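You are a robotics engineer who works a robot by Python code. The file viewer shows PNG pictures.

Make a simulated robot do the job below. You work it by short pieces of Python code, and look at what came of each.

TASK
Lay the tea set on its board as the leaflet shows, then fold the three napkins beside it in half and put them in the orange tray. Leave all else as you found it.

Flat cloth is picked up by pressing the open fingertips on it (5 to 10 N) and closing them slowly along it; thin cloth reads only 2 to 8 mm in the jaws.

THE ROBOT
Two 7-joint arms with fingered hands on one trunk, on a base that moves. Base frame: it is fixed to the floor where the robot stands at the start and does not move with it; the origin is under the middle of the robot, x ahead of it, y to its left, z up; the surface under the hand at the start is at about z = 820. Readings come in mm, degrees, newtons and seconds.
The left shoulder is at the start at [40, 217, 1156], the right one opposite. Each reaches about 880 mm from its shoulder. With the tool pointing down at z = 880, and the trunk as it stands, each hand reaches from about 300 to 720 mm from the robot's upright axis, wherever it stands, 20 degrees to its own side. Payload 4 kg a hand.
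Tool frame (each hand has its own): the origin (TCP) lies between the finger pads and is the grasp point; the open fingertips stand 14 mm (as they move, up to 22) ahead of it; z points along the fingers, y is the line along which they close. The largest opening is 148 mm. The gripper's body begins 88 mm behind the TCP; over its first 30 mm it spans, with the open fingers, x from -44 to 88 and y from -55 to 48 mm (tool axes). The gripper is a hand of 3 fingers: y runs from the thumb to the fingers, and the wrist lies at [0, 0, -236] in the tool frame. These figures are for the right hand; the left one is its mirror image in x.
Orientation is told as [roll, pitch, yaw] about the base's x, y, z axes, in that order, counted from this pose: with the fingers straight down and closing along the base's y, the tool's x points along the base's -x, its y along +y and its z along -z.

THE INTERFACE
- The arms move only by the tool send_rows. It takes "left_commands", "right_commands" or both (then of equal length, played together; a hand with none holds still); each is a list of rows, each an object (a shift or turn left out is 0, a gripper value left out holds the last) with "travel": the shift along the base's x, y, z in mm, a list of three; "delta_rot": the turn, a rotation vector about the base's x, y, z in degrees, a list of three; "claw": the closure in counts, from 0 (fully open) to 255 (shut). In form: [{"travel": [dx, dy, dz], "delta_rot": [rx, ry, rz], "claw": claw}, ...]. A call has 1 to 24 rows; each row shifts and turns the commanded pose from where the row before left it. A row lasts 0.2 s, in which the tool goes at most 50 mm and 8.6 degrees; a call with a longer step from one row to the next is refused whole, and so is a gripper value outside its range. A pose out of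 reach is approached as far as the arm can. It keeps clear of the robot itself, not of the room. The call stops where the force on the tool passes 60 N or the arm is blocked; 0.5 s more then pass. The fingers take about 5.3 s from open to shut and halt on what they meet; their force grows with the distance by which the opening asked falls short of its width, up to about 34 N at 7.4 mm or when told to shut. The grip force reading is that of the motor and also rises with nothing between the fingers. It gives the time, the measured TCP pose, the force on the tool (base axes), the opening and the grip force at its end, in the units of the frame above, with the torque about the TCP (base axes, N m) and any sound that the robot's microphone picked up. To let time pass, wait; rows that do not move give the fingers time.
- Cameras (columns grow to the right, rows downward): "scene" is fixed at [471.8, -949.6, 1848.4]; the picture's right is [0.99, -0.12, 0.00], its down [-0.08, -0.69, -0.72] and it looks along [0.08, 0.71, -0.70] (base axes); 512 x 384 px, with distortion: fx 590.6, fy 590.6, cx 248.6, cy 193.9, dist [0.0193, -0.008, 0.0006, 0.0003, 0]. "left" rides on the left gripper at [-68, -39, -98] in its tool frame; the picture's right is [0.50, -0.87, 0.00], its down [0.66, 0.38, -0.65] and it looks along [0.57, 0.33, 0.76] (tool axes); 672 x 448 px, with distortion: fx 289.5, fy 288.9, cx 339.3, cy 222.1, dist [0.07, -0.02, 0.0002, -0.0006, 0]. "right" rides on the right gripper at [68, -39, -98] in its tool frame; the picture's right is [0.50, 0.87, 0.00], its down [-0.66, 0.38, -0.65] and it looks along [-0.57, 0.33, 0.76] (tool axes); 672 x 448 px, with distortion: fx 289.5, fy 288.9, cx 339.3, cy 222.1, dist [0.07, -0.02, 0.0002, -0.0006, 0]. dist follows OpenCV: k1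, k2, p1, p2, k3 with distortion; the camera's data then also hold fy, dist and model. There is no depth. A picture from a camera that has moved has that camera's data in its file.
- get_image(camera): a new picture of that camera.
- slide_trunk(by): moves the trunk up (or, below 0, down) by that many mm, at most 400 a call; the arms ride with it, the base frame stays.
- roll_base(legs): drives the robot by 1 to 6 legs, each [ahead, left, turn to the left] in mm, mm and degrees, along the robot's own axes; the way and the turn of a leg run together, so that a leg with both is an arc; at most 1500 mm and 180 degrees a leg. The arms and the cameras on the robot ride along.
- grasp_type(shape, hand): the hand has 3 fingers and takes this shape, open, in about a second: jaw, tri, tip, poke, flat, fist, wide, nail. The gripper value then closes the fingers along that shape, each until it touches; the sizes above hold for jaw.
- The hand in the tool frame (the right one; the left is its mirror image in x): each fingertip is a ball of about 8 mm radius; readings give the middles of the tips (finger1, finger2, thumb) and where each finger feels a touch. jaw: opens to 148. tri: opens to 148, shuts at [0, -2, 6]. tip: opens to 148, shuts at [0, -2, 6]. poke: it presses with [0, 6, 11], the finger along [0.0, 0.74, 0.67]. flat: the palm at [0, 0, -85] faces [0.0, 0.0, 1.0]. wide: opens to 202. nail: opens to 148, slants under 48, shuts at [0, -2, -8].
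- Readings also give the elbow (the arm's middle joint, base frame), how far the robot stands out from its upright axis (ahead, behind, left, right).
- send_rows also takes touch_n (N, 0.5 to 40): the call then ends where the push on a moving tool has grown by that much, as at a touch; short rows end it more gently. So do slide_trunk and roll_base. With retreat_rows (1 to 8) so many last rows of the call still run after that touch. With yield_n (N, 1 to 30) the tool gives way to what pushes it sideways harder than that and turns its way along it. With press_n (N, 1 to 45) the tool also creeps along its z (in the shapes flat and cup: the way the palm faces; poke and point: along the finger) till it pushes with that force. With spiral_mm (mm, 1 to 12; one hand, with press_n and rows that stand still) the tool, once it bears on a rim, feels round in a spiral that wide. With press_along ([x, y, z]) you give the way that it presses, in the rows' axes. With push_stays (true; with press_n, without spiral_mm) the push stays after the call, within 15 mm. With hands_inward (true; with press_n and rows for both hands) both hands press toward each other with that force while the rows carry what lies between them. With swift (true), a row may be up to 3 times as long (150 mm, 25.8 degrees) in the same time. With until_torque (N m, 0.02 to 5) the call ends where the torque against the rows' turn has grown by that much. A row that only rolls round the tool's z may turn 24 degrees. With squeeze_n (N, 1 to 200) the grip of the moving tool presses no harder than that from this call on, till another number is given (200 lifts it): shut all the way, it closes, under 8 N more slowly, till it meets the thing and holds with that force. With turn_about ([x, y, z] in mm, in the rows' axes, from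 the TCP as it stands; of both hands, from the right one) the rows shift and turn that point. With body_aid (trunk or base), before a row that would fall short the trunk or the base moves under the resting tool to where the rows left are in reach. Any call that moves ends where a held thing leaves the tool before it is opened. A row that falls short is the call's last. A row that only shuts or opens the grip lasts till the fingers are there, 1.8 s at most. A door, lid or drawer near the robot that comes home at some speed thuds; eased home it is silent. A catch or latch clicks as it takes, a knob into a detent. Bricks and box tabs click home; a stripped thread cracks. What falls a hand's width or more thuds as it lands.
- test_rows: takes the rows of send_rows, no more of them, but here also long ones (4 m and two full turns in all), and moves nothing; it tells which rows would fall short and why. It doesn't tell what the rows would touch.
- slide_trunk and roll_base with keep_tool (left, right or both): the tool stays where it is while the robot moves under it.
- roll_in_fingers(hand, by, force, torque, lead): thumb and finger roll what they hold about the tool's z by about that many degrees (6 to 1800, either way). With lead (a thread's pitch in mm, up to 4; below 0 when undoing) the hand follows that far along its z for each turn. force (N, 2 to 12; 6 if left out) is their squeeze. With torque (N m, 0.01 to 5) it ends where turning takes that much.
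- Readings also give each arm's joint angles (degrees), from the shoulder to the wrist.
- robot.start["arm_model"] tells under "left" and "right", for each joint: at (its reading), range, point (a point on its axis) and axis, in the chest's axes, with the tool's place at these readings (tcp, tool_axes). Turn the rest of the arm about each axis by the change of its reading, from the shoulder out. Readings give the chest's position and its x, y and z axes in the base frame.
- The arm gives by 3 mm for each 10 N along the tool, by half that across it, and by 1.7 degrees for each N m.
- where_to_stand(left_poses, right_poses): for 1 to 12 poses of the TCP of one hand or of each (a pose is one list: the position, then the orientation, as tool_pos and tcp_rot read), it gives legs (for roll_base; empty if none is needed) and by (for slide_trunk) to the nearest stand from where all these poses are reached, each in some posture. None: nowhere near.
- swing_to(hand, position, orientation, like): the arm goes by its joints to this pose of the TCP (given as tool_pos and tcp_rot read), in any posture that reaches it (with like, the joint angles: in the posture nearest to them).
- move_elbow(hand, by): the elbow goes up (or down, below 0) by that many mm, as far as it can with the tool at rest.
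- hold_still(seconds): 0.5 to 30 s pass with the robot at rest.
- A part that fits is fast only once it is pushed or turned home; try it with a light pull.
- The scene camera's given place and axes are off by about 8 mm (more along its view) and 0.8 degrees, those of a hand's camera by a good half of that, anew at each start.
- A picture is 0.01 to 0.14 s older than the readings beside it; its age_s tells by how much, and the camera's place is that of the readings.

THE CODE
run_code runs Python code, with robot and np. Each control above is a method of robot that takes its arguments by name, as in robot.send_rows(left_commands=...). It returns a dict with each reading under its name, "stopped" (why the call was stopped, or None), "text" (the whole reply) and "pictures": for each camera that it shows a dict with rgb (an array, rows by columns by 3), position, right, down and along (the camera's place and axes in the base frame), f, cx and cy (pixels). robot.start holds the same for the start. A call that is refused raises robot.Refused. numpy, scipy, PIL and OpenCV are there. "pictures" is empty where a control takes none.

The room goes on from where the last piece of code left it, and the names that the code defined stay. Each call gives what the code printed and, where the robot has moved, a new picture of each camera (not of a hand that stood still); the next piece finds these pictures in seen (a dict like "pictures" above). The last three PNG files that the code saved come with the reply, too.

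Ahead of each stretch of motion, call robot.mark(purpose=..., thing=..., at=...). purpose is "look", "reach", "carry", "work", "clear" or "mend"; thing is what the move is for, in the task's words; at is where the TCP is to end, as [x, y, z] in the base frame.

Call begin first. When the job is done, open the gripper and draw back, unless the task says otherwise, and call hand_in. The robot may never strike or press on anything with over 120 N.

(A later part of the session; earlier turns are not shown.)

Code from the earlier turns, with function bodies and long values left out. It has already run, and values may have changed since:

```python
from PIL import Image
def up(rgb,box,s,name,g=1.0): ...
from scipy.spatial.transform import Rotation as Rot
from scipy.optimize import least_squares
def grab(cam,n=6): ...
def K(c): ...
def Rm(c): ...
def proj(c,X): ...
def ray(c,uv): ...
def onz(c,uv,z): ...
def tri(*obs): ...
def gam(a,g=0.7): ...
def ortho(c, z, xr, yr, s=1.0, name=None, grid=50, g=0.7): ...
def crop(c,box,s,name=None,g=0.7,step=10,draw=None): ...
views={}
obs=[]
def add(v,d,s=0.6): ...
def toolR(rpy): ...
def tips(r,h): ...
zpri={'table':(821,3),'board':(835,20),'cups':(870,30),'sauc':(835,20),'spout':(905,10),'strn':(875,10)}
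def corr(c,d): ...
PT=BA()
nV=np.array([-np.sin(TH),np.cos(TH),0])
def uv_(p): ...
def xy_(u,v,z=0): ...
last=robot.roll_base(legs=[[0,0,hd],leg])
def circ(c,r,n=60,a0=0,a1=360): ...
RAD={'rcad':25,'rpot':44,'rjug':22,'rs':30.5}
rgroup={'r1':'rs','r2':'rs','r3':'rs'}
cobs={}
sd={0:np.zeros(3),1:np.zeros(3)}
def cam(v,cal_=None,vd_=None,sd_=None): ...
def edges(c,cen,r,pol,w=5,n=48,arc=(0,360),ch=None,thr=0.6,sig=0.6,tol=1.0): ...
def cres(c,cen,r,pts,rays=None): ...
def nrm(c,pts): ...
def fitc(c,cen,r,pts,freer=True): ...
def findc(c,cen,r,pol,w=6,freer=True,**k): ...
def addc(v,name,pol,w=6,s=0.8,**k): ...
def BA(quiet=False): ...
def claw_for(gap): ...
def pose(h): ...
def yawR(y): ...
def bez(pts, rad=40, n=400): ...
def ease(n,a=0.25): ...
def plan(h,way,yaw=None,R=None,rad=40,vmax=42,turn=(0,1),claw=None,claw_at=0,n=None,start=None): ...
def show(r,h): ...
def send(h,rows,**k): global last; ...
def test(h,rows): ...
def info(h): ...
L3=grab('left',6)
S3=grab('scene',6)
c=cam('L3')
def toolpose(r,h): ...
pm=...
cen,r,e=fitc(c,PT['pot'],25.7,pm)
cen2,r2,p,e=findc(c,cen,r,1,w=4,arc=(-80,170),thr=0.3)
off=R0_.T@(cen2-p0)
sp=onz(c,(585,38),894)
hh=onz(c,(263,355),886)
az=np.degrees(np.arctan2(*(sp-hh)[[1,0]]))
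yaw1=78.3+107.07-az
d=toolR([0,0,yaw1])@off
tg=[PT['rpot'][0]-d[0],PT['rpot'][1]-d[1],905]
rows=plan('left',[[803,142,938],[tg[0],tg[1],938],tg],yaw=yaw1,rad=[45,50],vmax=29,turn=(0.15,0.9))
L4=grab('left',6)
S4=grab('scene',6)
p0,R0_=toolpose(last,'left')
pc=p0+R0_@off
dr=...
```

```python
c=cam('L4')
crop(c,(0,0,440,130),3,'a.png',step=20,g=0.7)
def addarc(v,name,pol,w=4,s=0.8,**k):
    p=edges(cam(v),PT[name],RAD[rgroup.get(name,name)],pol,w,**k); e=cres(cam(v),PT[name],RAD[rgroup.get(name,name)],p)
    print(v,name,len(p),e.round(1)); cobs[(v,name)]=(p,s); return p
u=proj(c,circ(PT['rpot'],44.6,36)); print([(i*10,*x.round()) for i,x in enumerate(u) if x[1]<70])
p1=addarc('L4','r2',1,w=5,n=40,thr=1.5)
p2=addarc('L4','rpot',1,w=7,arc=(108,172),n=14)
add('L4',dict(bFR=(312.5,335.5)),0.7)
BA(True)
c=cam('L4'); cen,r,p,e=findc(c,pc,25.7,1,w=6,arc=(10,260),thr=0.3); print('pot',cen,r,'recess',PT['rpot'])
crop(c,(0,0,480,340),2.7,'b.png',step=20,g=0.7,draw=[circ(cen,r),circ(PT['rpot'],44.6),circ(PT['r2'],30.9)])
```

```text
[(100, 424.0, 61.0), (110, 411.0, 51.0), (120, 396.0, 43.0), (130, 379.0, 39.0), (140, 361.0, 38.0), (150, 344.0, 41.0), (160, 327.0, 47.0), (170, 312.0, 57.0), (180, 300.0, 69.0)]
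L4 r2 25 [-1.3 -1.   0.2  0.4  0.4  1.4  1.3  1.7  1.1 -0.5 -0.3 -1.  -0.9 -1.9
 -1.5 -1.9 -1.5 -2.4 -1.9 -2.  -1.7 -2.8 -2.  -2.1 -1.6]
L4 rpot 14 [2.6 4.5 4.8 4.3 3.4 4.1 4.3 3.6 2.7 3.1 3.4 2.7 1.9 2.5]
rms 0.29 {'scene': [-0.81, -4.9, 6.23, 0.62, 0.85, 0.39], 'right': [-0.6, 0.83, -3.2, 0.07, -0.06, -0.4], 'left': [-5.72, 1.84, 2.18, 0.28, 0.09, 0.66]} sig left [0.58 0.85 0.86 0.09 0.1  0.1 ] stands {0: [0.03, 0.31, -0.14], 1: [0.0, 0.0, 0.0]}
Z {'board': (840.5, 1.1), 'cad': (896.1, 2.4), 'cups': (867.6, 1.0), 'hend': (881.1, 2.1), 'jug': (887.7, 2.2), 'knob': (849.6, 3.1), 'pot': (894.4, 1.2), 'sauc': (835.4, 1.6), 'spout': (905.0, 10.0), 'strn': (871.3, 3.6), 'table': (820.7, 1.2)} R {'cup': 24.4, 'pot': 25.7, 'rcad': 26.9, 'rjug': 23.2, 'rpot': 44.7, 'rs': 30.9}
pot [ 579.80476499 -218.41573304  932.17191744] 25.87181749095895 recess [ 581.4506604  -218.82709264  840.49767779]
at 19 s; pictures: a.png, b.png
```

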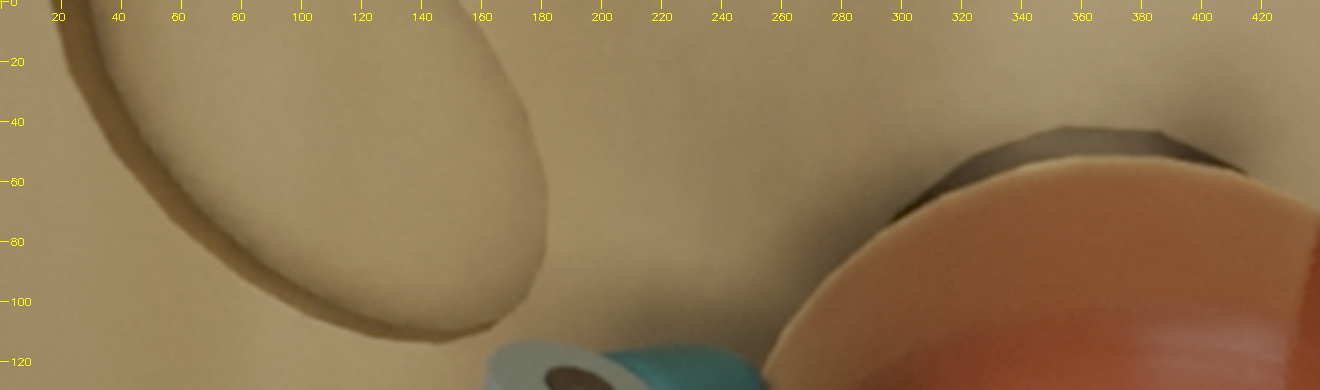

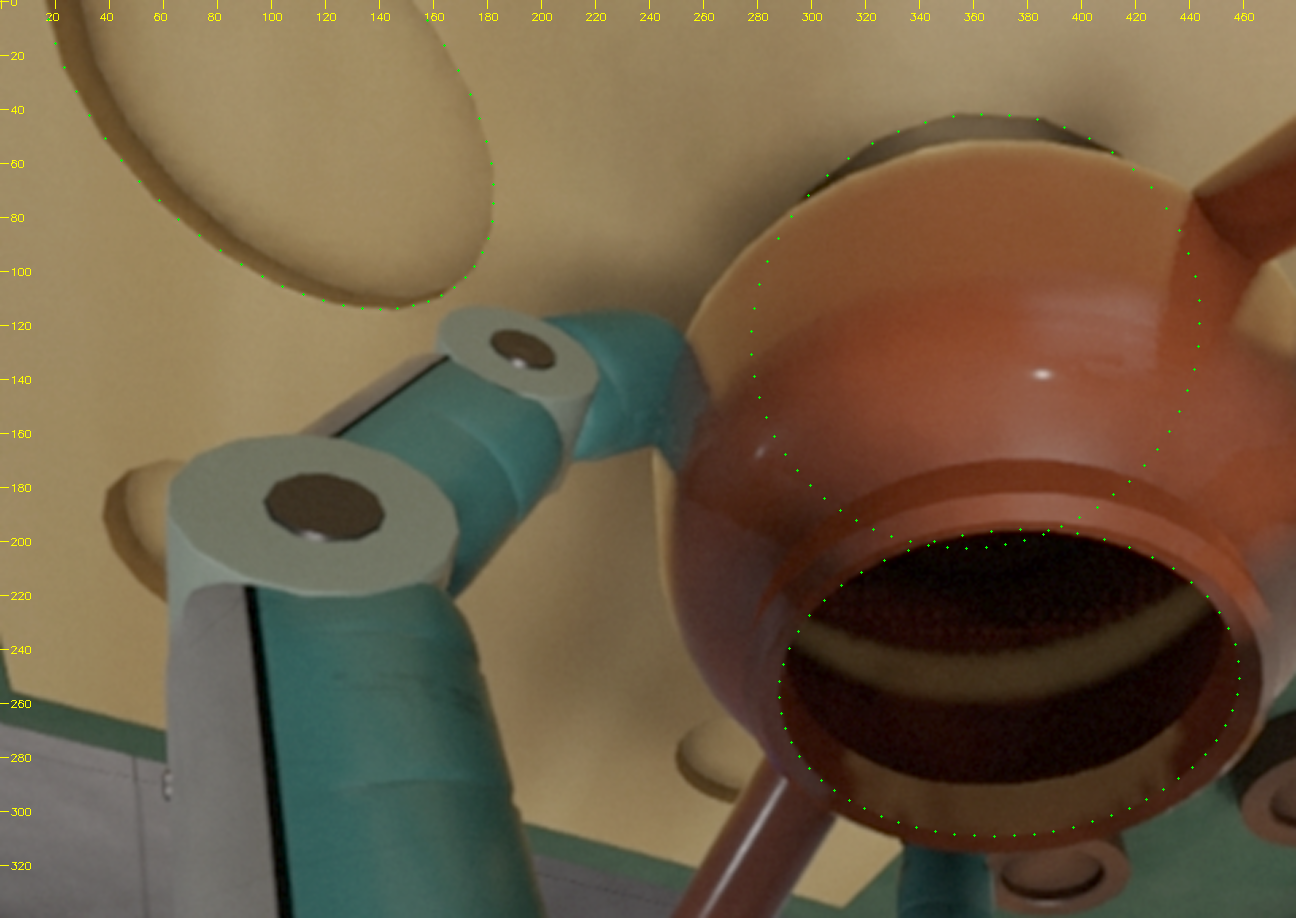

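```python
def lower(h,dxy,z_exp,over=3,touch=4,step=4):
    p,_=pose(h); dz=z_exp-over-p[2]; n=max(2,int(np.ceil(abs(dz)/step)))
    rows=[dict(travel=[dxy[0]/2 if i<2 else 0,dxy[1]/2 if i<2 else 0,dz/n]) for i in range(n)]
    return send(h,rows,touch_n=touch)
robot.mark(purpose='carry',thing='teapot',at=[583.6,-226.2,872])
lower('left',[1.5,-0.3],872)
```

```text
t 20.5 stop None | left [583.8, -225.8, 870.4] [-0.2, 0.1, 166.4] F [0.6, 1.3, 0.4] T [-0.09, 0.1, 0.0] gap 89.0 grip 17.8
    ['left_touch: [[-40.2, 23.7, 5.1], [35.0, 20.5, 5.2], [-1.7, -54.8, -2.0]]', "left joints allow a turn about the tool's z of: [340.0, -10.0]"]
at 21 s; pictures: scene, left
```

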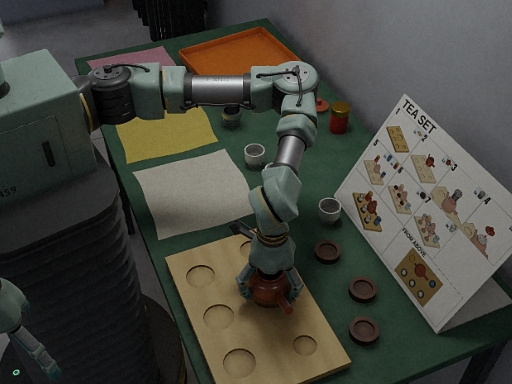

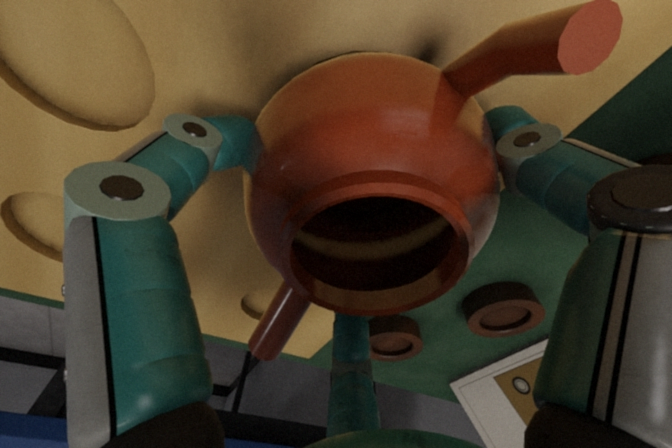

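```python
p,_=pose('left')
robot.mark(purpose='clear',thing='teapot',at=[p[0],p[1],945])
send('left',[dict(claw=claw_for(134))])
rows=plan('left',[[p[0],p[1],945]],vmax=16)
send('left',rows)
L5=grab('left',6); views['L5']=('left',L5,1)
PT['pot2']=np.array([581.4,-218.8,908.4]); 
c=cam('L5'); cen,r,p_,e=findc(c,PT['pot2'],25.7,1,w=6,thr=0.3); print(cen,r)
crop(c,(0,0,672,448),2,'a.png',step=20,g=0.6,draw=[circ(cen,r)])
```

```text
t 22.1 stop None | left [583.6, -225.8, 868.8] [-0.3, 0.1, 166.5] F [0.1, 0.4, 0.1] T [-0.08, 0.02, 0.01] gap 133.0 grip 0.1
    ["left joints allow a turn about the tool's z of: [340.0, -10.0]"]
t 24.5 stop None | left [583.8, -225.4, 944.8] [0.3, 0.1, 166.5] F [0.0, 0.0, -0.3] T [0.0, 0.0, 0.0] gap 133.0 grip 0.0
    ["left joints allow a turn about the tool's z of: [330.0, -20.0]"]
[206.29863212  16.25171044 908.4       ] -410.8885331020482
at 25 s; pictures: scene, left, a.png
```

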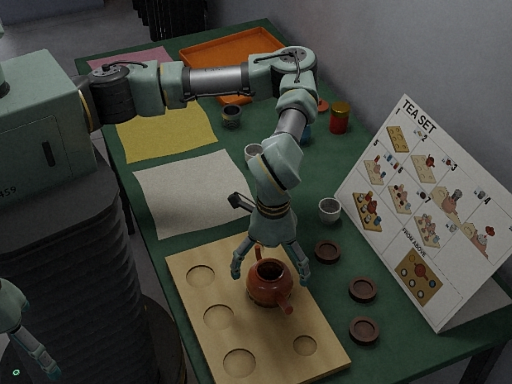

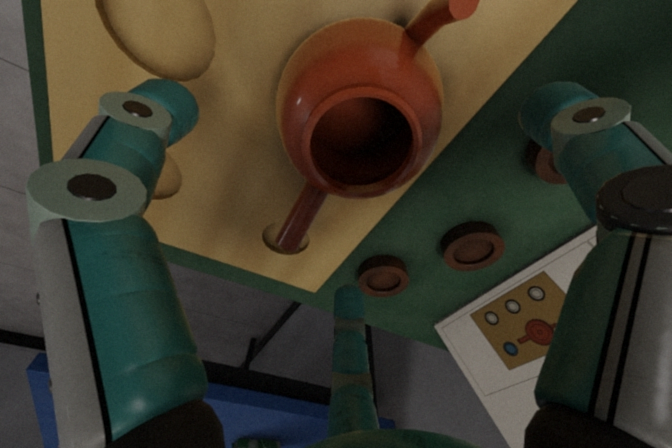

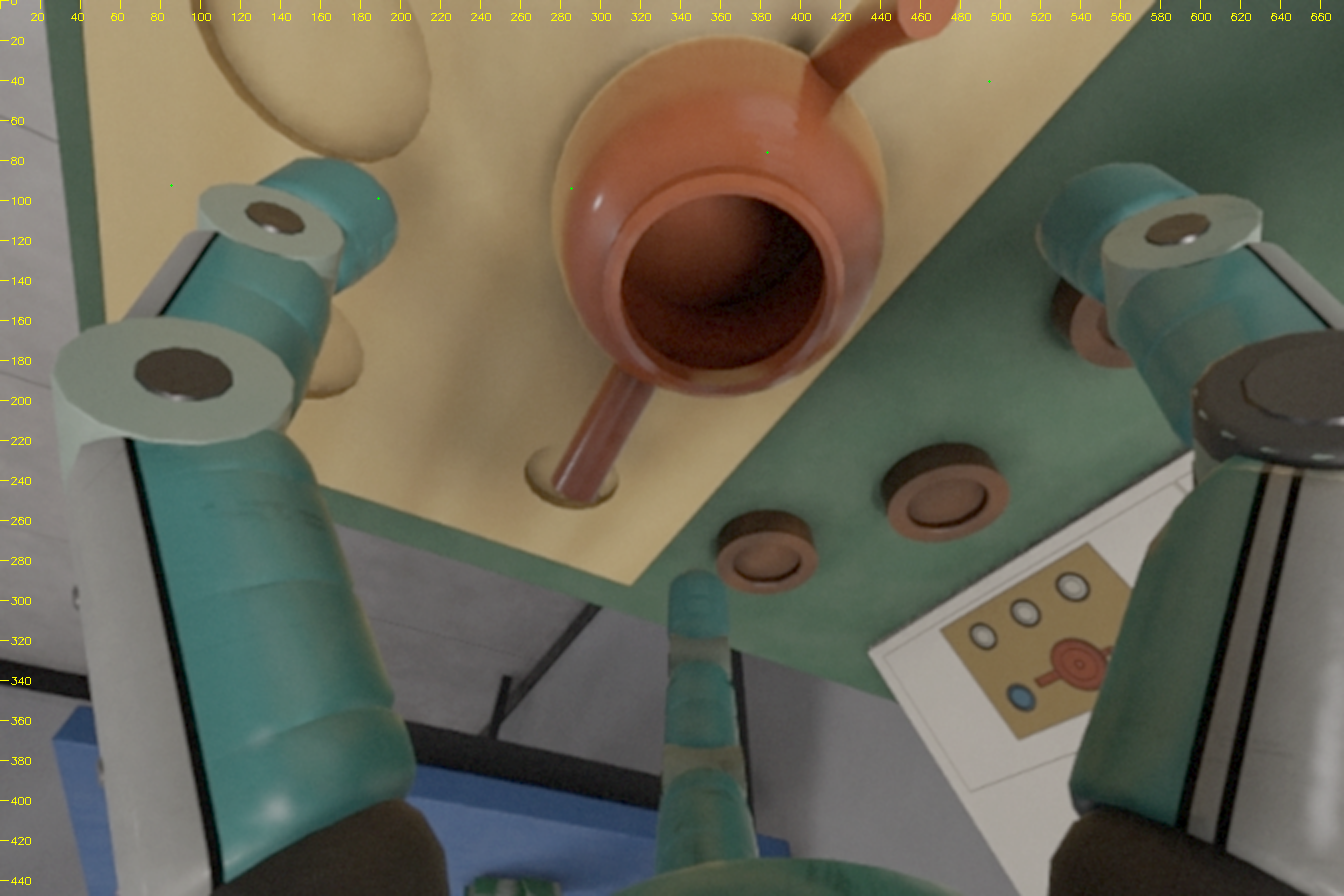

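```python
S5=grab('scene',8); views['S5']=('scene',S5,1)
pm=np.array([(311,143),(325,111),(363,97),(398,109),(412,140),(400,170),(322,171)],float)
cen,r,e=fitc(c,PT['pot2'],25.7,pm); print(cen,r)
cen,r,p_,e=findc(c,cen,r,1,w=3,thr=0.3); print(cen,r,len(p_)); PT['pot2']=cen; cobs[('L5','pot2')]=(p_,0.9); rgroup['pot2']='pot'
addc('S5','pot2',1,w=2,s=1.0)
add('L5',dict(bFR=(315.5,292.5)),0.6)
addarc('L5','r2',1,w=3,n=40,thr=2.5)
tg=[551,364,935]
rows=plan('left',[[575,-120,975],[553,300,975],tg],yaw=137,rad=90,vmax=45,claw=claw_for(95))
print(len(rows))
robot.mark(purpose='reach',thing='strainer',at=tg)
send('left',rows); info('left')
L6=grab('left',6); views['L6']=('left',L6,1)
crop(cam('L6'),(220,0,480,260),4,'a.png',step=10,g=0.6,draw=[circ(PT['strn'],27)])
```

```text
[ 580.77654878 -217.21643884  908.4       ] 24.86350556757907
[ 581.84378323 -218.14138901  908.4       ] 25.81405419312615 41
S5 pot2 [ 582.3 -215.8  908.4] 27.3 37 / 46 rms 0.40
L5 r2 22 [-0.2  0.2 -0.4  0.4 -0.4  0.5  0.1 -0.4  0.1 -0.4  0.2 -0.5  0.3 -0.3
  0.  -0.4  0.5  0.6 -0.6 -0.1 -0.5  0. ]
17
t 28.2 stop None | left [555.2, 270.4, 970.3] [-0.3, -0.5, 141.9] F [0.4, -0.1, 0.6] T [0.01, 0.06, 0.01] gap 95.2 grip 0.0
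    ['left hand out of reach, approached as far as the arm can: row 14 (row 14: joint 2, 6 at its end (1 is at the shoulder); short by 36.0 mm and 2.0 degrees)', "left joints allow a turn about the tool's z of: [200.0, -140.0]"]
joints [107.6, 146.8, -75.7, 130.9, -160.5, 164.4, 22.9] elbow [362.0, 425.0, 1076.0] tips [[-48.3, 27.8, 5.9], [47.8, 27.3, 6.1], [0.5, -56.2, 6.7]] chest [82.7, 8.3, 1155.6]
at 28 s; pictures: scene, left, a.png
```

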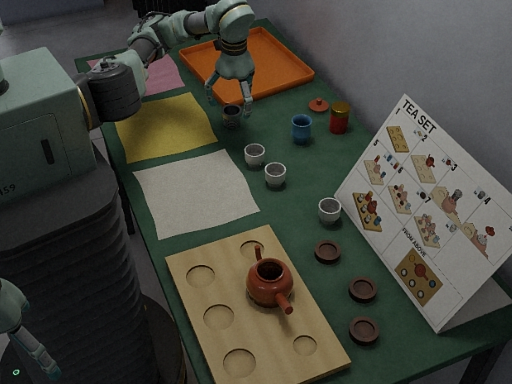

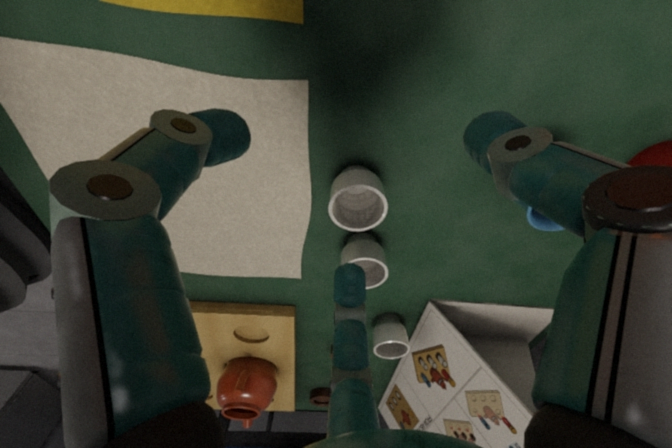

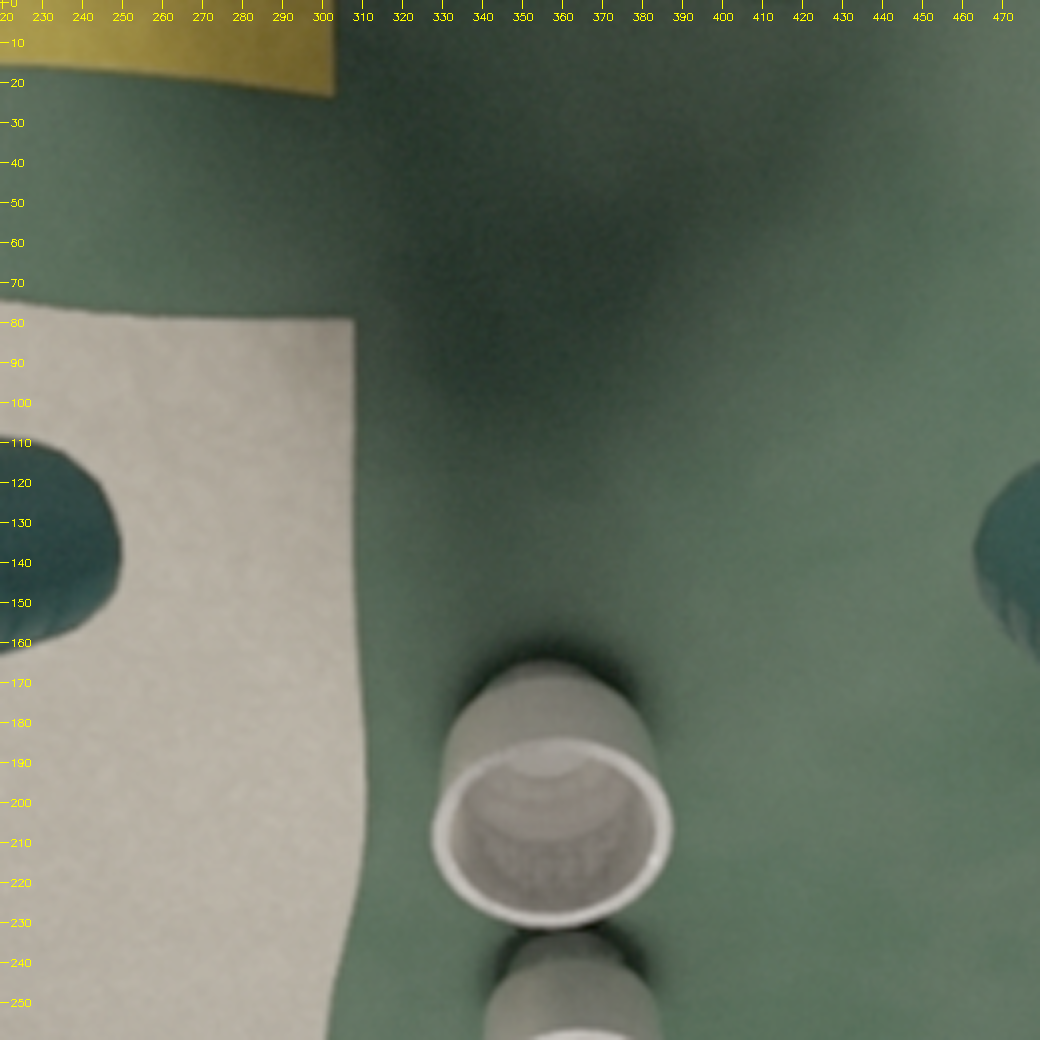

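```python
AM=robot.start['arm_model']
def fk(h,q,chest=None,full=False):
    m=AM[h]; R=np.eye(3); t=np.zeros(3); pts=[]
    for a,p,ax,qq in zip(m['at'],m['point'],m['axis'],q):
        ax=np.array(ax)/np.linalg.norm(ax); p=np.array(p); pts.append(R@p+t)
        Ri=Rot.from_rotvec(ax*np.radians(qq-a)).as_matrix(); t=R@(p-Ri@p)+t; R=R@Ri
    cp,ca=chest if chest is not None else (np.array(last['chest position']),np.array(last['chest axes']).T)
    P=ca@(R@np.array(m['tcp'])+t)+cp; Rt=ca@R@np.array(m['tool_axes']).T
    return (P,Rt,[ca@x+cp for x in pts]) if full else (P,Rt)
print(fk('left',last['left_joint angles'],full=True)[0],last['left_tool_pos'])
def ik(h,P,Rt,q0,chest=None,ez=None,w=0.02):
    lo,hi=np.array(AM[h]['range']).T
    def f(q):
        p,R,pts=fk(h,q,chest,True)
        r=[p-P,Rot.from_matrix(R@Rt.T).as_rotvec(degrees=True)*4,(q-q0)*w]
        if ez is not None: r.append([(pts[3][2]-ez)*0.05])
        return np.concatenate(r)
    s=least_squares(f,np.clip(q0,lo+1.1,hi-1.1),bounds=(lo+1,hi-1),max_nfev=60)
    e=f(s.x); return s.x,np.linalg.norm(e[:3]),np.linalg.norm(e[3:6])/4,fk(h,s.x,chest,True)[2][3]
q0=np.array(last['left_joint angles'])
rng=np.random.default_rng(0)
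lo,hi=np.array(AM['left']['range']).T
for z in (868,930):
    print('z',z)
    out=[]
    for i in range(25):
        qs=q0 if i==0 else rng.uniform(lo,hi)
        q,e,ea,el=ik('left',np.array([551,364,z]),toolR([0,0,137]),qs,w=0.003)
        if i==0 or (e<1 and ea<.5): print(q.round(),round(e,1),round(ea,1),el.round())
p,_=pose('left')
print(robot.test_rows(left_commands=[dict(travel=list(np.array([551,364,870])-p))])['text'])
print(robot.where_to_stand(left_poses=[[551,364,870,0,0,137],[551,364,940,0,0,137],[581,-218,940,0,0,137],[805,420,845,0,0,137],[840,315,890,0,0,137]])['text'])
```

```text
[552.71792818 274.18670075 971.11817913] [555.2, 270.4, 970.3]
z 868
[  51.  146. -116.  118.  -84.   40.   54.] 0.0 0.0 [ 385.  387. 1327.]
[  37.   52.  119.  118.    3. -162. -171.] 0.0 0.0 [612. 119. 985.]
[ -65.   21.   92.  118. -162.  142.    9.] 0.0 0.0 [ 291.  416. 1016.]
[  74.   61.  107.  118.   63.  110. -106.] 0.0 0.0 [ 653.  104. 1107.]
[  44.   54.  117.  118.   49.  146. -124.] 0.0 0.0 [ 625.  111. 1009.]
[ -65.   21.   92.  118.  129. -143.  -59.] 0.0 0.0 [ 291.  415. 1015.]
[  34.  139. -119.  118.  -53.   21.   39.] 0.0 0.0 [ 448.  336. 1362.]
[162.  59.  67. 118. -92. -44. 124.] 0.0 0.0 [ 599.  192. 1318.]
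[141.  62.  76. 118.  68.  60. -87.] 0.0 0.0 [ 629.  156. 1273.]
[ -65.   21.   92.  118.  129. -142.  -60.] 0.0 0.0 [ 291.  416. 1016.]
[  42.  142. -118.  118.  -71.   29.   50.] 0.0 0.0 [ 418.  361. 1349.]
[  59.   58.  113.  118.   58.  125. -113.] 0.0 0.0 [ 643.  104. 1059.]
[  42.   54.  118.  118.   47.  149. -126.] 0.0 0.0 [ 622.  113. 1003.]
[  36.   52.  119.  118.    4. -163. -170.] 0.0 0.0 [611. 119. 983.]
[  74.   61.  107.  118.  -46. -110.  145.] 0.0 0.0 [ 653.  104. 1107.]
z 930
[ 104.  146.  -83.  111. -163.  157.    5.] 38.1 8.0 [ 365.  429. 1088.]
[124.  59.  73. 119. -75. -84. 135.] 0.0 0.0 [ 642.  115. 1254.]
[ 100.   62.   83.  119.   55.  104. -103.] 0.0 0.0 [ 655.  105. 1185.]
[  65.   61.  100.  119.  -35. -135.  160.] 0.0 0.0 [ 649.  114. 1089.]
[ -21.  129. -117.  119. -100.  -52.  133.] 0.0 0.0 [ 586.  163. 1356.]
[122.  60.  74. 119. -74. -85. 135.] 0.0 0.0 [ 643.  114. 1249.]
[  67.   62.   99.  119.  -37. -134.  158.] 0.0 0.0 [ 650.  113. 1094.]
[  98.   62.   85.  119.  -59. -105.  142.] 0.0 0.0 [ 655.  105. 1178.]
[ -46.  122. -110.  119.   57.   75.  -89.] 0.0 0.0 [ 632.  123. 1282.]
[  86.   62.   90.  119.   52.  116. -110.] 0.0 0.0 [ 656.  106. 1145.]
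[ 106.   61.   81.  119.   56.   99. -101.] 0.0 0.0 [ 653.  106. 1202.]
[ -26.  127. -116.  119.   55.   57.  -78.] 0.0 0.0 [ 598.  152. 1341.]
[148.  54.  65. 119.  56.  62. -82.] 0.0 0.0 [ 609.  142. 1326.]
[  -5.  134. -118.  119. -120.  -36.  142.] 0.0 0.0 [ 540.  202. 1393.]
left hand would fall short: row 1 (row 1: joint 2, 6 at its end (1 is at the shoulder); short by 135.0 mm and 0.0 degrees; another posture of the arm reaches the last pose; with body_aid the robot looks for a place from which the rows are in reach)
left fingertips at the last pose, as now bent (base frame): [[496.0, 372.0, 864.0], [572.0, 312.0, 864.0], [585.0, 408.0, 864.0]]
legs: [[-150.0, 75.0, 0.0], [0.0, 0.0, -15.0]]
by: -100.0
at 28 s; pictures: scene
```

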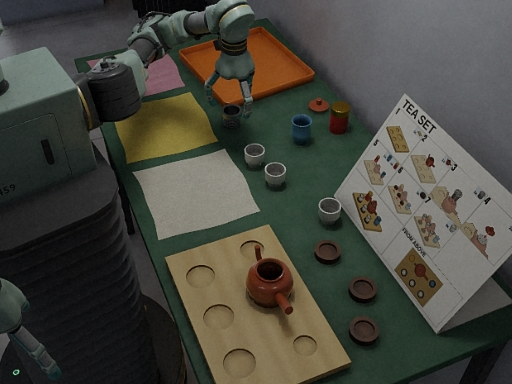

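```python
cp0,ca0=np.array(last['chest position']),np.array(last['chest axes']).T
T={'strn':[551,364,868],'strn+':[551,364,950],'lid':[805,420,845],'lid+':[800,415,940],'cad':[840,315,880],'cad+':[835,310,965],'jug':[730,279,875],'pot':[581,-218,930],'rcad':[557,-106,900],'rjug':[633,-353,890],'rjug+':[633,-353,970]}
for dv in (100,140,180):
    print('dv',dv)
    for k,P in T.items():
        q,e,ea,el=ik('left',np.array(P,float),toolR([0,0,137]),np.array([95,110,-90,100,-130,110,30.]),chest=(cp0+dv*nV,ca0),ez=1160)
        print('  ',k,q.round(),round(e,1),round(ea,1),el.round())
```

```text
dv 100
   strn [  88.  146. -101.  127. -125.   95.   62.] 0.0 0.0 [ 334.  532. 1158.]
   strn+ [  93.  146.  -83.  127. -129.  122.   49.] 0.4 0.1 [ 332.  532. 1144.]
   lid [  85.  108. -108.   54. -100.   87.   27.] 0.0 0.0 [ 536.  415. 1155.]
   lid+ [  89.  112.  -85.   59. -130.  114.   19.] 0.0 0.0 [ 521.  431. 1160.]
   cad [  84.  100.  -96.   56. -112.   97.   35.] 0.0 0.0 [ 569.  371. 1156.]
   cad+ [  91.  101.  -80.   59. -138.  123.   24.] 0.0 0.0 [ 566.  376. 1160.]
   jug [  87.  115.  -97.   95. -119.   96.   61.] 0.0 0.0 [ 509.  443. 1158.]
   pot [  90.   49.  -89.   89. -126.  112.  113.] 0.0 0.0 [ 610.   60. 1158.]
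   rcad [  91.   66.  -96.  114. -124.  104.  125.] 0.0 0.0 [ 628.  163. 1157.]
   rjug [  89.   16. -102.   19. -111.  103.   81.] 0.1 0.0 [ 491. -113. 1144.]
   rjug+ [  92.   15.  -74.   17. -146.  120.   70.] 0.3 0.1 [ 485. -117. 1180.]
dv 140
   strn [  88.  140. -101.  129. -126.   95.   70.] 0.0 0.0 [ 360.  560. 1158.]
   strn+ [  90.  140.  -84.  129. -125.  117.   59.] 0.0 0.0 [ 355.  562. 1159.]
   lid [  84.  105. -106.   56. -101.   87.   32.] 0.0 0.0 [ 536.  439. 1155.]
   lid+ [  89.  109.  -85.   61. -130.  114.   23.] 0.0 0.0 [ 524.  454. 1160.]
   cad [  83.   95.  -94.   54. -112.   97.   38.] 0.0 0.0 [ 572.  385. 1155.]
   cad+ [  93.   96.  -82.   57. -139.  123.   27.] 0.0 0.0 [ 570.  389. 1160.]
   jug [  87.  110.  -97.   94. -119.   96.   65.] 0.0 0.0 [ 520.  458. 1158.]
   pot [  90.   43.  -89.   77. -127.  112.  107.] 0.0 0.0 [ 584.   61. 1158.]
   rcad [  91.   60.  -95.  106. -123.  103.  122.] 0.0 0.0 [ 613.  167. 1157.]
   rjug [  88.   11.  -98.   11. -113.   98.   79.] 17.9 4.6 [ 455.  -92. 1139.]
   rjug+ [  95.   11.  -99.   11. -116.  108.   75.] 18.3 4.7 [ 455.  -91. 1183.]
dv 180
   strn [  88.  133. -101.  130. -126.   95.   78.] 0.0 0.0 [ 387.  584. 1158.]
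   strn+ [  90.  134.  -84.  130. -125.  117.   67.] 0.0 0.0 [ 383.  586. 1159.]
   lid [  82.  102. -104.   56. -101.   87.   36.] 0.0 0.0 [ 538.  459. 1155.]
   lid+ [  89.  105.  -85.   61. -130.  115.   27.] 0.0 0.0 [ 527.  474. 1159.]
   cad [  87.   90.  -97.   51. -114.   99.   40.] 0.0 0.0 [ 574.  394. 1151.]
   cad+ [  98.   91.  -87.   54. -139.  123.   29.] 0.0 0.0 [ 573.  398. 1161.]
   jug [  86.  104.  -96.   92. -118.   96.   68.] 0.0 0.0 [ 531.  469. 1157.]
   pot [  90.   36.  -88.   64. -127.  112.  101.] 0.0 0.0 [ 552.   60. 1158.]
   rcad [  91.   55.  -95.   96. -122.  103.  119.] 0.0 0.0 [ 596.  170. 1157.]
   rjug [  88.   10. -101.   11. -107.   92.   83.] 37.0 9.3 [ 439.  -57. 1138.]
   rjug+ [  95.   10. -100.   11. -112.  100.   79.] 37.0 9.5 [ 438.  -57. 1181.]
at 28 s; pictures: none, as the robot has not moved
```

```python
def leg_to(u,v,hd=None):
    x,y,h=last['robot x, y, heading']; g=xy_(u,v)[:2]-[x,y]; a=np.radians(h)
    return [float(g[0]*np.cos(a)+g[1]*np.sin(a)),float(-g[0]*np.sin(a)+g[1]*np.cos(a)),0 if hd is None else hd-h]
print(uv_(last['robot x, y, heading'][:2]),leg_to(80,135))
robot.mark(purpose='reach',thing='strainer',at=tg)
last=robot.roll_base(legs=[leg_to(80,135)],keep_tool='left'); show(last,'left'); info('left'); print(last['robot x, y, heading'])
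rows=plan('left',[[552,350,960],tg],yaw=137,rad=30,vmax=25)
t=robot.test_rows(left_commands=rows)['text']; print(t)
if t.startswith('every') and not last['stopped']:
    send('left',rows); info('left')
    L7=grab('left',6); views['L7']=('left',L7,2); sd[2]=np.zeros(3)
    crop(cam('L7'),(220,0,480,260),4,'a.png',step=10,g=0.6,draw=[circ(PT['strn'],27)])
```

```text
[ 81.2 -14.1] [-146.9217826469484, 25.245380489882585, 0]
t 32.0 stop None | left [556.0, 271.0, 970.1] [-0.3, -0.5, 141.9] F [0.6, -0.1, 0.0] T [0.02, 0.1, 0.02] gap 95.2 grip 0.1
joints [118.4, 122.5, -89.9, 134.0, -159.1, 164.9, 52.2] elbow [464.0, 500.0, 1075.0] tips [[-48.3, 27.8, 5.9], [47.8, 27.3, 6.1], [0.5, -56.2, 6.7]] chest [38.0, 150.1, 1155.5]
[36.7, 154.0, -62.5]
every row is in reach
left fingertips at the last pose, as now bent (base frame): [[497.0, 376.0, 929.0], [567.0, 311.0, 929.0], [589.0, 405.0, 929.0]]
t 33.8 stop None | left [551.1, 364.4, 935.2] [0.0, 0.0, 137.0] F [0.2, 0.2, 0.8] T [-0.04, 0.04, 0.02] gap 95.2 grip 0.0
    ["left joints allow a turn about the tool's z of: [240.0, -140.0]"]
joints [105.3, 139.3, -87.2, 129.6, -142.4, 136.6, 47.9] elbow [363.0, 558.0, 1091.0] tips [[-48.3, 27.8, 5.9], [47.8, 27.3, 6.1], [0.5, -56.2, 6.7]] chest [37.5, 150.9, 1156.1]
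at 34 s; pictures: scene, right, left, a.png
```

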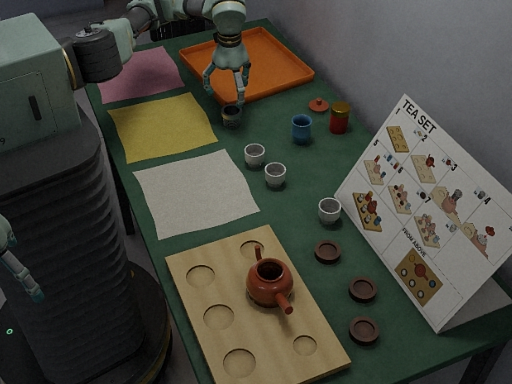

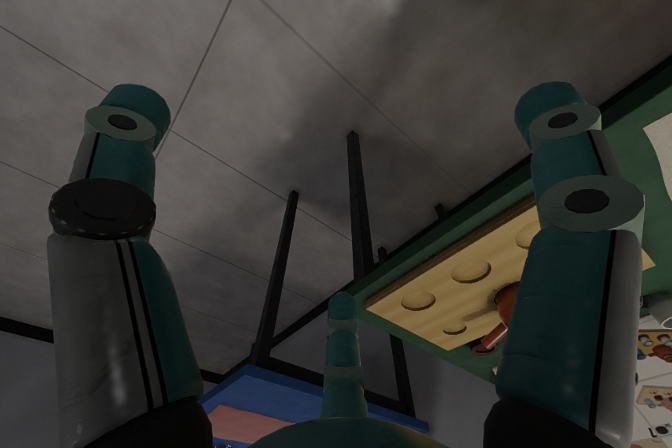

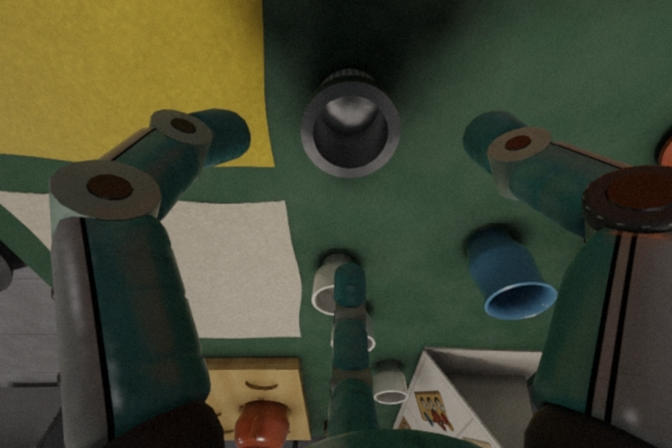

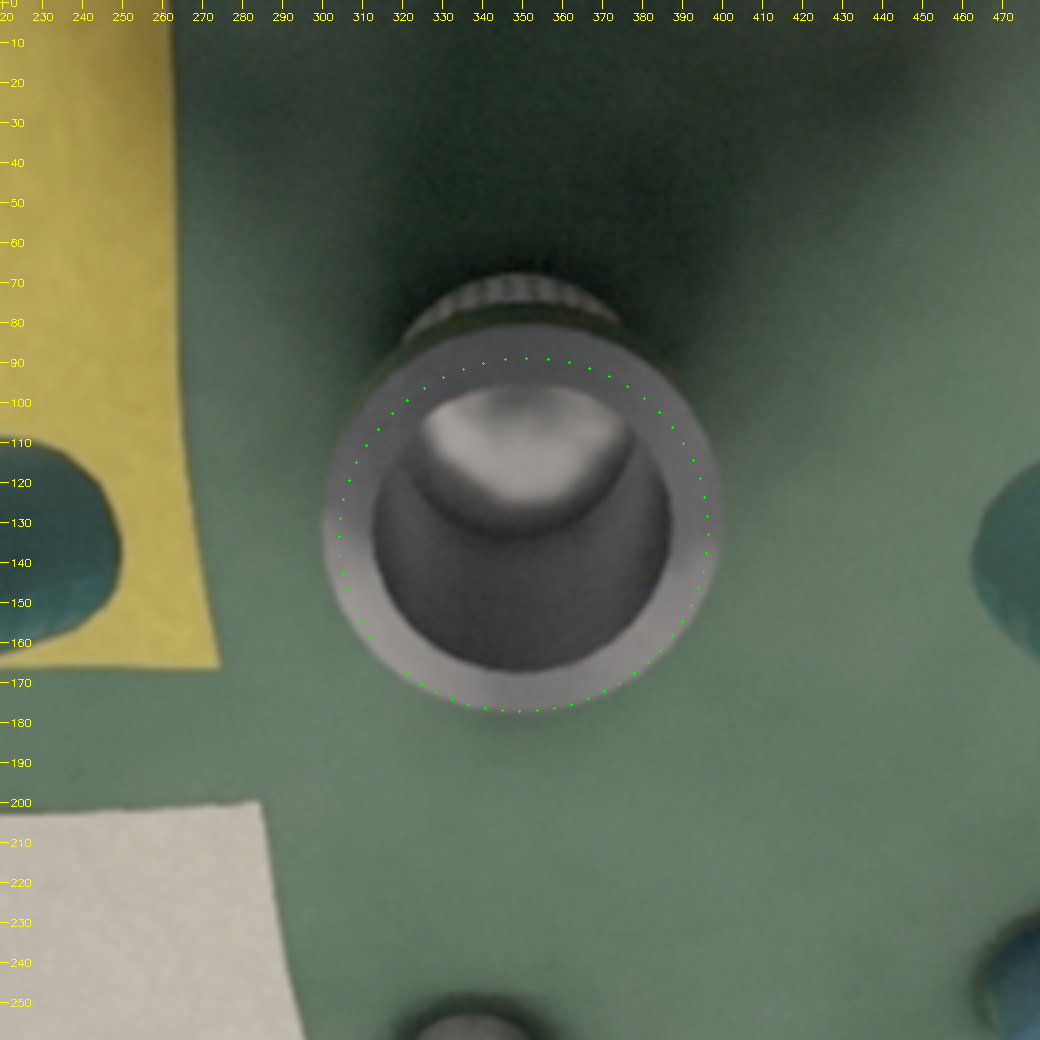

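```python
add('L6',dict(wFL=(308,79),yFR=(303,23.5)),0.7); addc('L6','cA',2,w=4,s=1.0); 
add('L7',dict(yFR=(274.3,166.5),wFL=(284.5,200)),0.7)
obs[:]=[o for o in obs if o[1] not in ('strn','jug')]
RAD.update(strn=29,jug=24); zpri['strn']=(870,10)
c=cam('L7')
pm=np.array([(350.5,80.3),(375,87.5),(393,104.5),(399.5,128),(394,152),(376,170.5),(350,177.3),(324,171),(306,154),(300.3,130),(306.5,105),(324,87.5)],float)
cen,r,e=fitc(c,PT['strn'],29,pm); print(cen,r,e.round(1)); cobs[('L7','strn')]=(pm,0.5)
cen2,r2,p,e=findc(c,cen,22,1,w=4,arc=(150,420)); print('inner',cen2,r2)
add('S0',dict(strn=(231.3,110)),0.4); add('L1',dict(strn=(310.2,363)),0.5)
addc('L7','jug',2,w=6,s=1.0); addc('S0','jug',2,w=2,s=1.0); addc('R0','jug',2,w=2,s=1.0); addc('L1','jug',2,w=2,s=1.0)
crop(c,(230,300,440,448),6,'b.png',step=10,g=0.6,draw=[[PT['wFR'],PT['bFL']],circ(PT['cC'],24.4,24),circ(PT['rcad'],26.9,24)])
BA(True); print(PT['strn'],PT['jug'],PT['pot2'])
sp=PT['strn']
dr=[circ(sp,RAD['strn']),circ(sp-[0,0,13],RAD['strn']),circ([sp[0],sp[1],821],22)]
a=crop(cam('S0'),(212,95,252,135),15,step=10,draw=dr); b=crop(cam('L1'),(290,332,330,372),15,step=10,draw=dr,g=0.6)
Image.fromarray(np.hstack([a,b])).save('a.png')
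```

```text
L6 cA [595.2 197.1 867.6] 24.5 47 / 48 rms 0.32
[178.50157098 907.98270263 871.27883268] 78.63447044876072 [0. 0. 0. 0. 0. 0. 0. 0. 0. 0. 0. 0.]
Traceback (most recent call last):
  File "code25", line 9, in <module>
    cen2,r2,p,e=findc(c,cen,22,1,w=4,arc=(150,420)); print('inner',cen2,r2)
                ~~~~~^^^^^^^^^^^^^^^^^^^^^^^^^^^^^^
  File "code9", line 61, in findc
    p=edges(c,cen,r,pol,ww,**k); cen,r,e=fitc(c,cen,r,p,freer)
                                         ~~~~^^^^^^^^^^^^^^^^^
  File "code9", line 54, in fitc
    ry=nrm(c,pts)
  File "code9", line 51, in nrm
    n=cv2.undistortPointsIter(np.array(pts,float)[:,None],K(c),np.array(c['dist'],float),None,None,(3,50,1e-9))[:,0]
      ~~~~~~~~~~~~~~~~~~~~~~~^^^^^^^^^^^^^^^^^^^^^^^^^^^^^^^^^^^^^^^^^^^^^^^^^^^^^^^^^^^^^^^^^^^^^^^^^^^^^^^^^^
cv2.error: OpenCV(4.12.0) /io/opencv/modules/core/src/matrix_expressions.cpp:24: error: (-5:Bad argument) Matrix operand is an empty matrix. in function 'checkOperandsExist'
at 34 s; pictures: none, as the robot has not moved
```

```python
def fitc(c,cen,r,pts,freer=True):
    ry=nrm(c,pts); d=ry@Rm(c); p=np.array(c['position']); X=(p+d*((cen[2]-p[2])/d[:,2])[:,None])[:,:2]
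    s0=least_squares(lambda x: np.linalg.norm(X-x[:2]-cen[:2],axis=1)-(r+x[2] if freer else r),[0,0,0],loss='soft_l1',f_scale=0.5).x
    b=np.array([cen[0],cen[1],r])+s0
    f=lambda x: cres(c,np.array([b[0]+x[0],b[1]+x[1],cen[2]]),b[2]+x[2] if freer else r,pts,ry)
    s=least_squares(f,[0,0,0],loss='cauchy',f_scale=0.5,bounds=(-4,4))
    x=b+s.x
    return np.array([x[0],x[1],cen[2]]),(x[2] if freer else r),f(s.x)
cen,r,e=fitc(c,PT['strn'],29,pm); print(cen,r,e.round(1))
cen2,r2,p,e=findc(c,cen,22,1,w=4,arc=(150,420)); print('inner',cen2,r2)
add('S0',dict(strn=(231.3,110)),0.4); add('L1',dict(strn=(310.2,363)),0.5)
addc('L7','jug',2,w=6,s=1.0); addc('S0','jug',2,w=2,s=1.0); addc('R0','jug',2,w=2,s=1.0); addc('L1','jug',2,w=2,s=1.0)
BA(True); print(PT['strn'],PT['jug'],PT['pot2']); c=cam('L7')
crop(c,(230,280,570,448),4,'b.png',step=10,g=0.6,draw=[[PT['wFR'],PT['bFL']],circ(PT['cC'],24.4,24),circ(PT['rcad'],26.9,24),circ(PT['jug'],RAD['jug'],24)])
sp=PT['strn']
dr=[circ(sp,RAD['strn']),circ(sp-[0,0,13],RAD['strn']),circ([sp[0],sp[1],821],22)]
a=crop(cam('S0'),(212,95,252,135),15,step=10,draw=dr); b=crop(cam('L1'),(290,332,330,372),15,step=10,draw=dr,g=0.6)
Image.fromarray(np.hstack([a,b])).save('a.png')
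```

```text
[549.74852998 365.86094062 871.27883268] 29.033396519471403 [-0.3  0.6  0.2  0.1 -0.8 -0.9  0.1  0.1 -0.   0.9  0.  -0.3]
inner [550.17213397 365.98434403 871.27883268] 21.835495954957665
L7 jug [732.5 274.4 887.7] 26.2 47 / 48 rms 0.34
S0 jug [728.9 278.2 887.7] 24.8 48 / 48 rms 0.20
R0 jug [731.2 280.4 887.7] 25.5 48 / 48 rms 0.23
L1 jug [731.  281.3 887.7] 25.2 48 / 48 rms 0.23
  cres S5 pot2 0.83
rms 0.33 {'scene': [-1.44, -3.2, 5.98, 0.54, 0.82, 0.42], 'right': [-0.71, 0.66, -3.29, 0.11, -0.06, -0.41], 'left': [-5.47, 1.78, 2.19, 0.28, 0.13, 0.68]} sig left [0.51 0.8  0.8  0.08 0.08 0.09] stands {0: [-0.11, 0.39, -0.14], 1: [0.0, 0.0, 0.0], 2: [0.09, 0.29, -0.12]}
Z {'board': (840.4, 1.1), 'cad': (896.4, 2.4), 'cups': (867.7, 1.0), 'hend': (881.3, 2.1), 'jug': (890.0, 1.1), 'knob': (849.9, 3.1), 'pot': (894.7, 1.1), 'pot2': (909.6, 1.1), 'sauc': (835.5, 1.6), 'spout': (905.0, 10.0), 'strn': (870.9, 1.3), 'table': (820.7, 1.1)} R {'cup': 24.4, 'jug': 25.5, 'pot': 25.7, 'rcad': 26.9, 'rjug': 23.2, 'rpot': 44.7, 'rs': 31.0, 'strn': 29.0}
[550.67870433 365.21731415 870.94107862] [728.5633996  276.77631099 889.95963323] [ 581.57945868 -217.52854065  909.57574002]
at 34 s; pictures: b.png, a.png
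```

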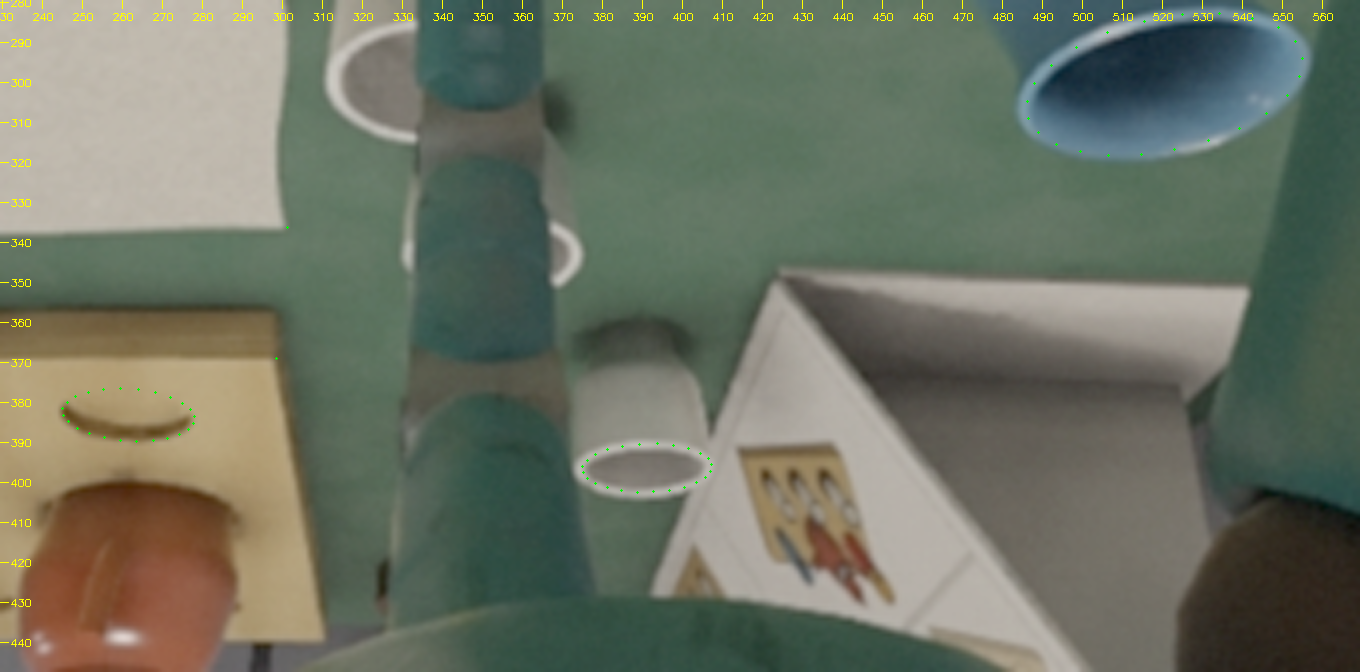

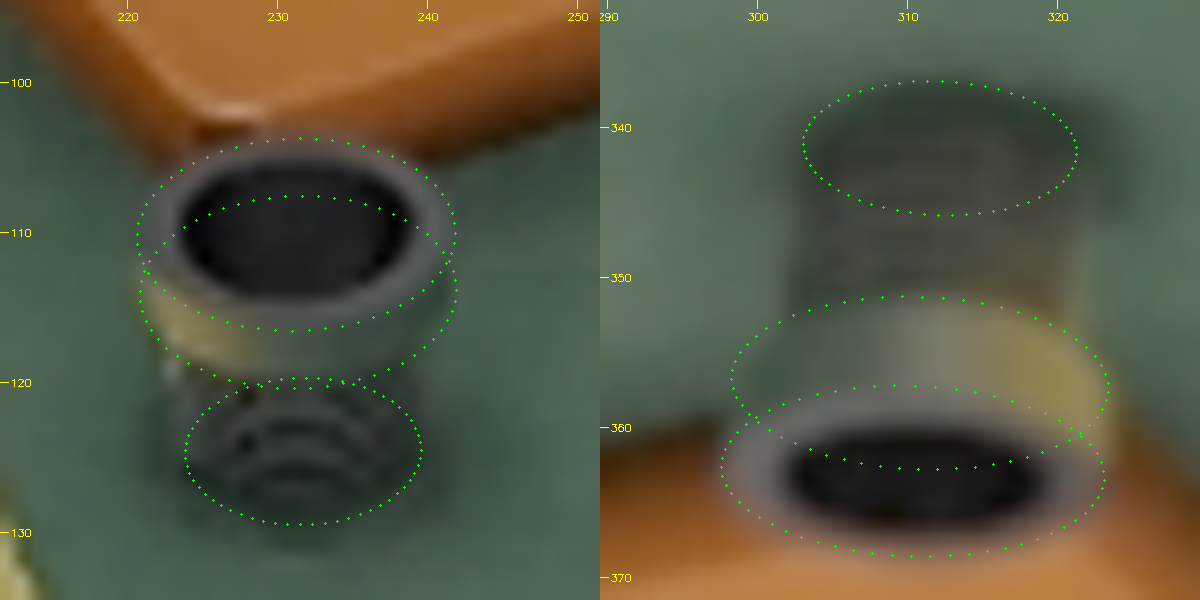

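```python
STAND=2
def told(P):
    d=sd[STAND]; return Rot.from_euler('z',-d[2],degrees=True).apply(np.array(P,float)-[d[0],d[1],0])
def world(P):
    d=sd[STAND]; return Rot.from_euler('z',d[2],degrees=True).apply(np.array(P,float))+[d[0],d[1],0]
def go(h,rows,**k):
    t=robot.test_rows(**{h+'_commands':rows[:24]})['text']
    if not t.startswith('every'): print('NOT SENT',t); return False
    send(h,rows,**k); return not last['stopped']
P=told(PT['strn']); tg=[P[0],P[1],871]; print(tg)
robot.mark(purpose='reach',thing='strainer',at=tg)
if go('left',plan('left',[[P[0],P[1],905],tg],yaw=137,rad=15,vmax=12,claw=claw_for(84))) and np.linalg.norm(last['left_ft_force'])<3:
    send('left',[dict(claw=claw_for(45))],squeeze_n=10); info('left')
```

```text
[549.8195894913848, 366.0848957727536, 871]
t 35.7 stop None | left [549.4, 366.4, 871.3] [-0.1, 0.1, 137.0] F [0.1, 0.1, 0.6] T [-0.02, 0.02, 0.01] gap 83.7 grip 0.0
    ["left joints allow a turn about the tool's z of: [260.0, -130.0]"]
t 36.7 stop None | left [549.5, 366.3, 871.1] [-0.1, 0.1, 137.0] F [0.1, -0.3, 0.6] T [0.05, 0.02, 0.0] gap 53.9 grip 10.5
    ['left_touch: [[-25.7, 15.8, 6.4], [24.6, 13.5, 5.2], [-2.0, -28.3, 6.4]]', "left joints allow a turn about the tool's z of: [260.0, -130.0]"]
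joints [104.5, 141.9, -100.4, 129.1, -139.7, 118.2, 57.4] elbow [347.0, 561.0, 1084.0] tips [[-30.4, 17.8, 5.0], [30.3, 17.1, 5.1], [0.8, -32.1, 5.9]] chest [37.5, 150.9, 1155.4]
at 37 s; pictures: scene, left
```

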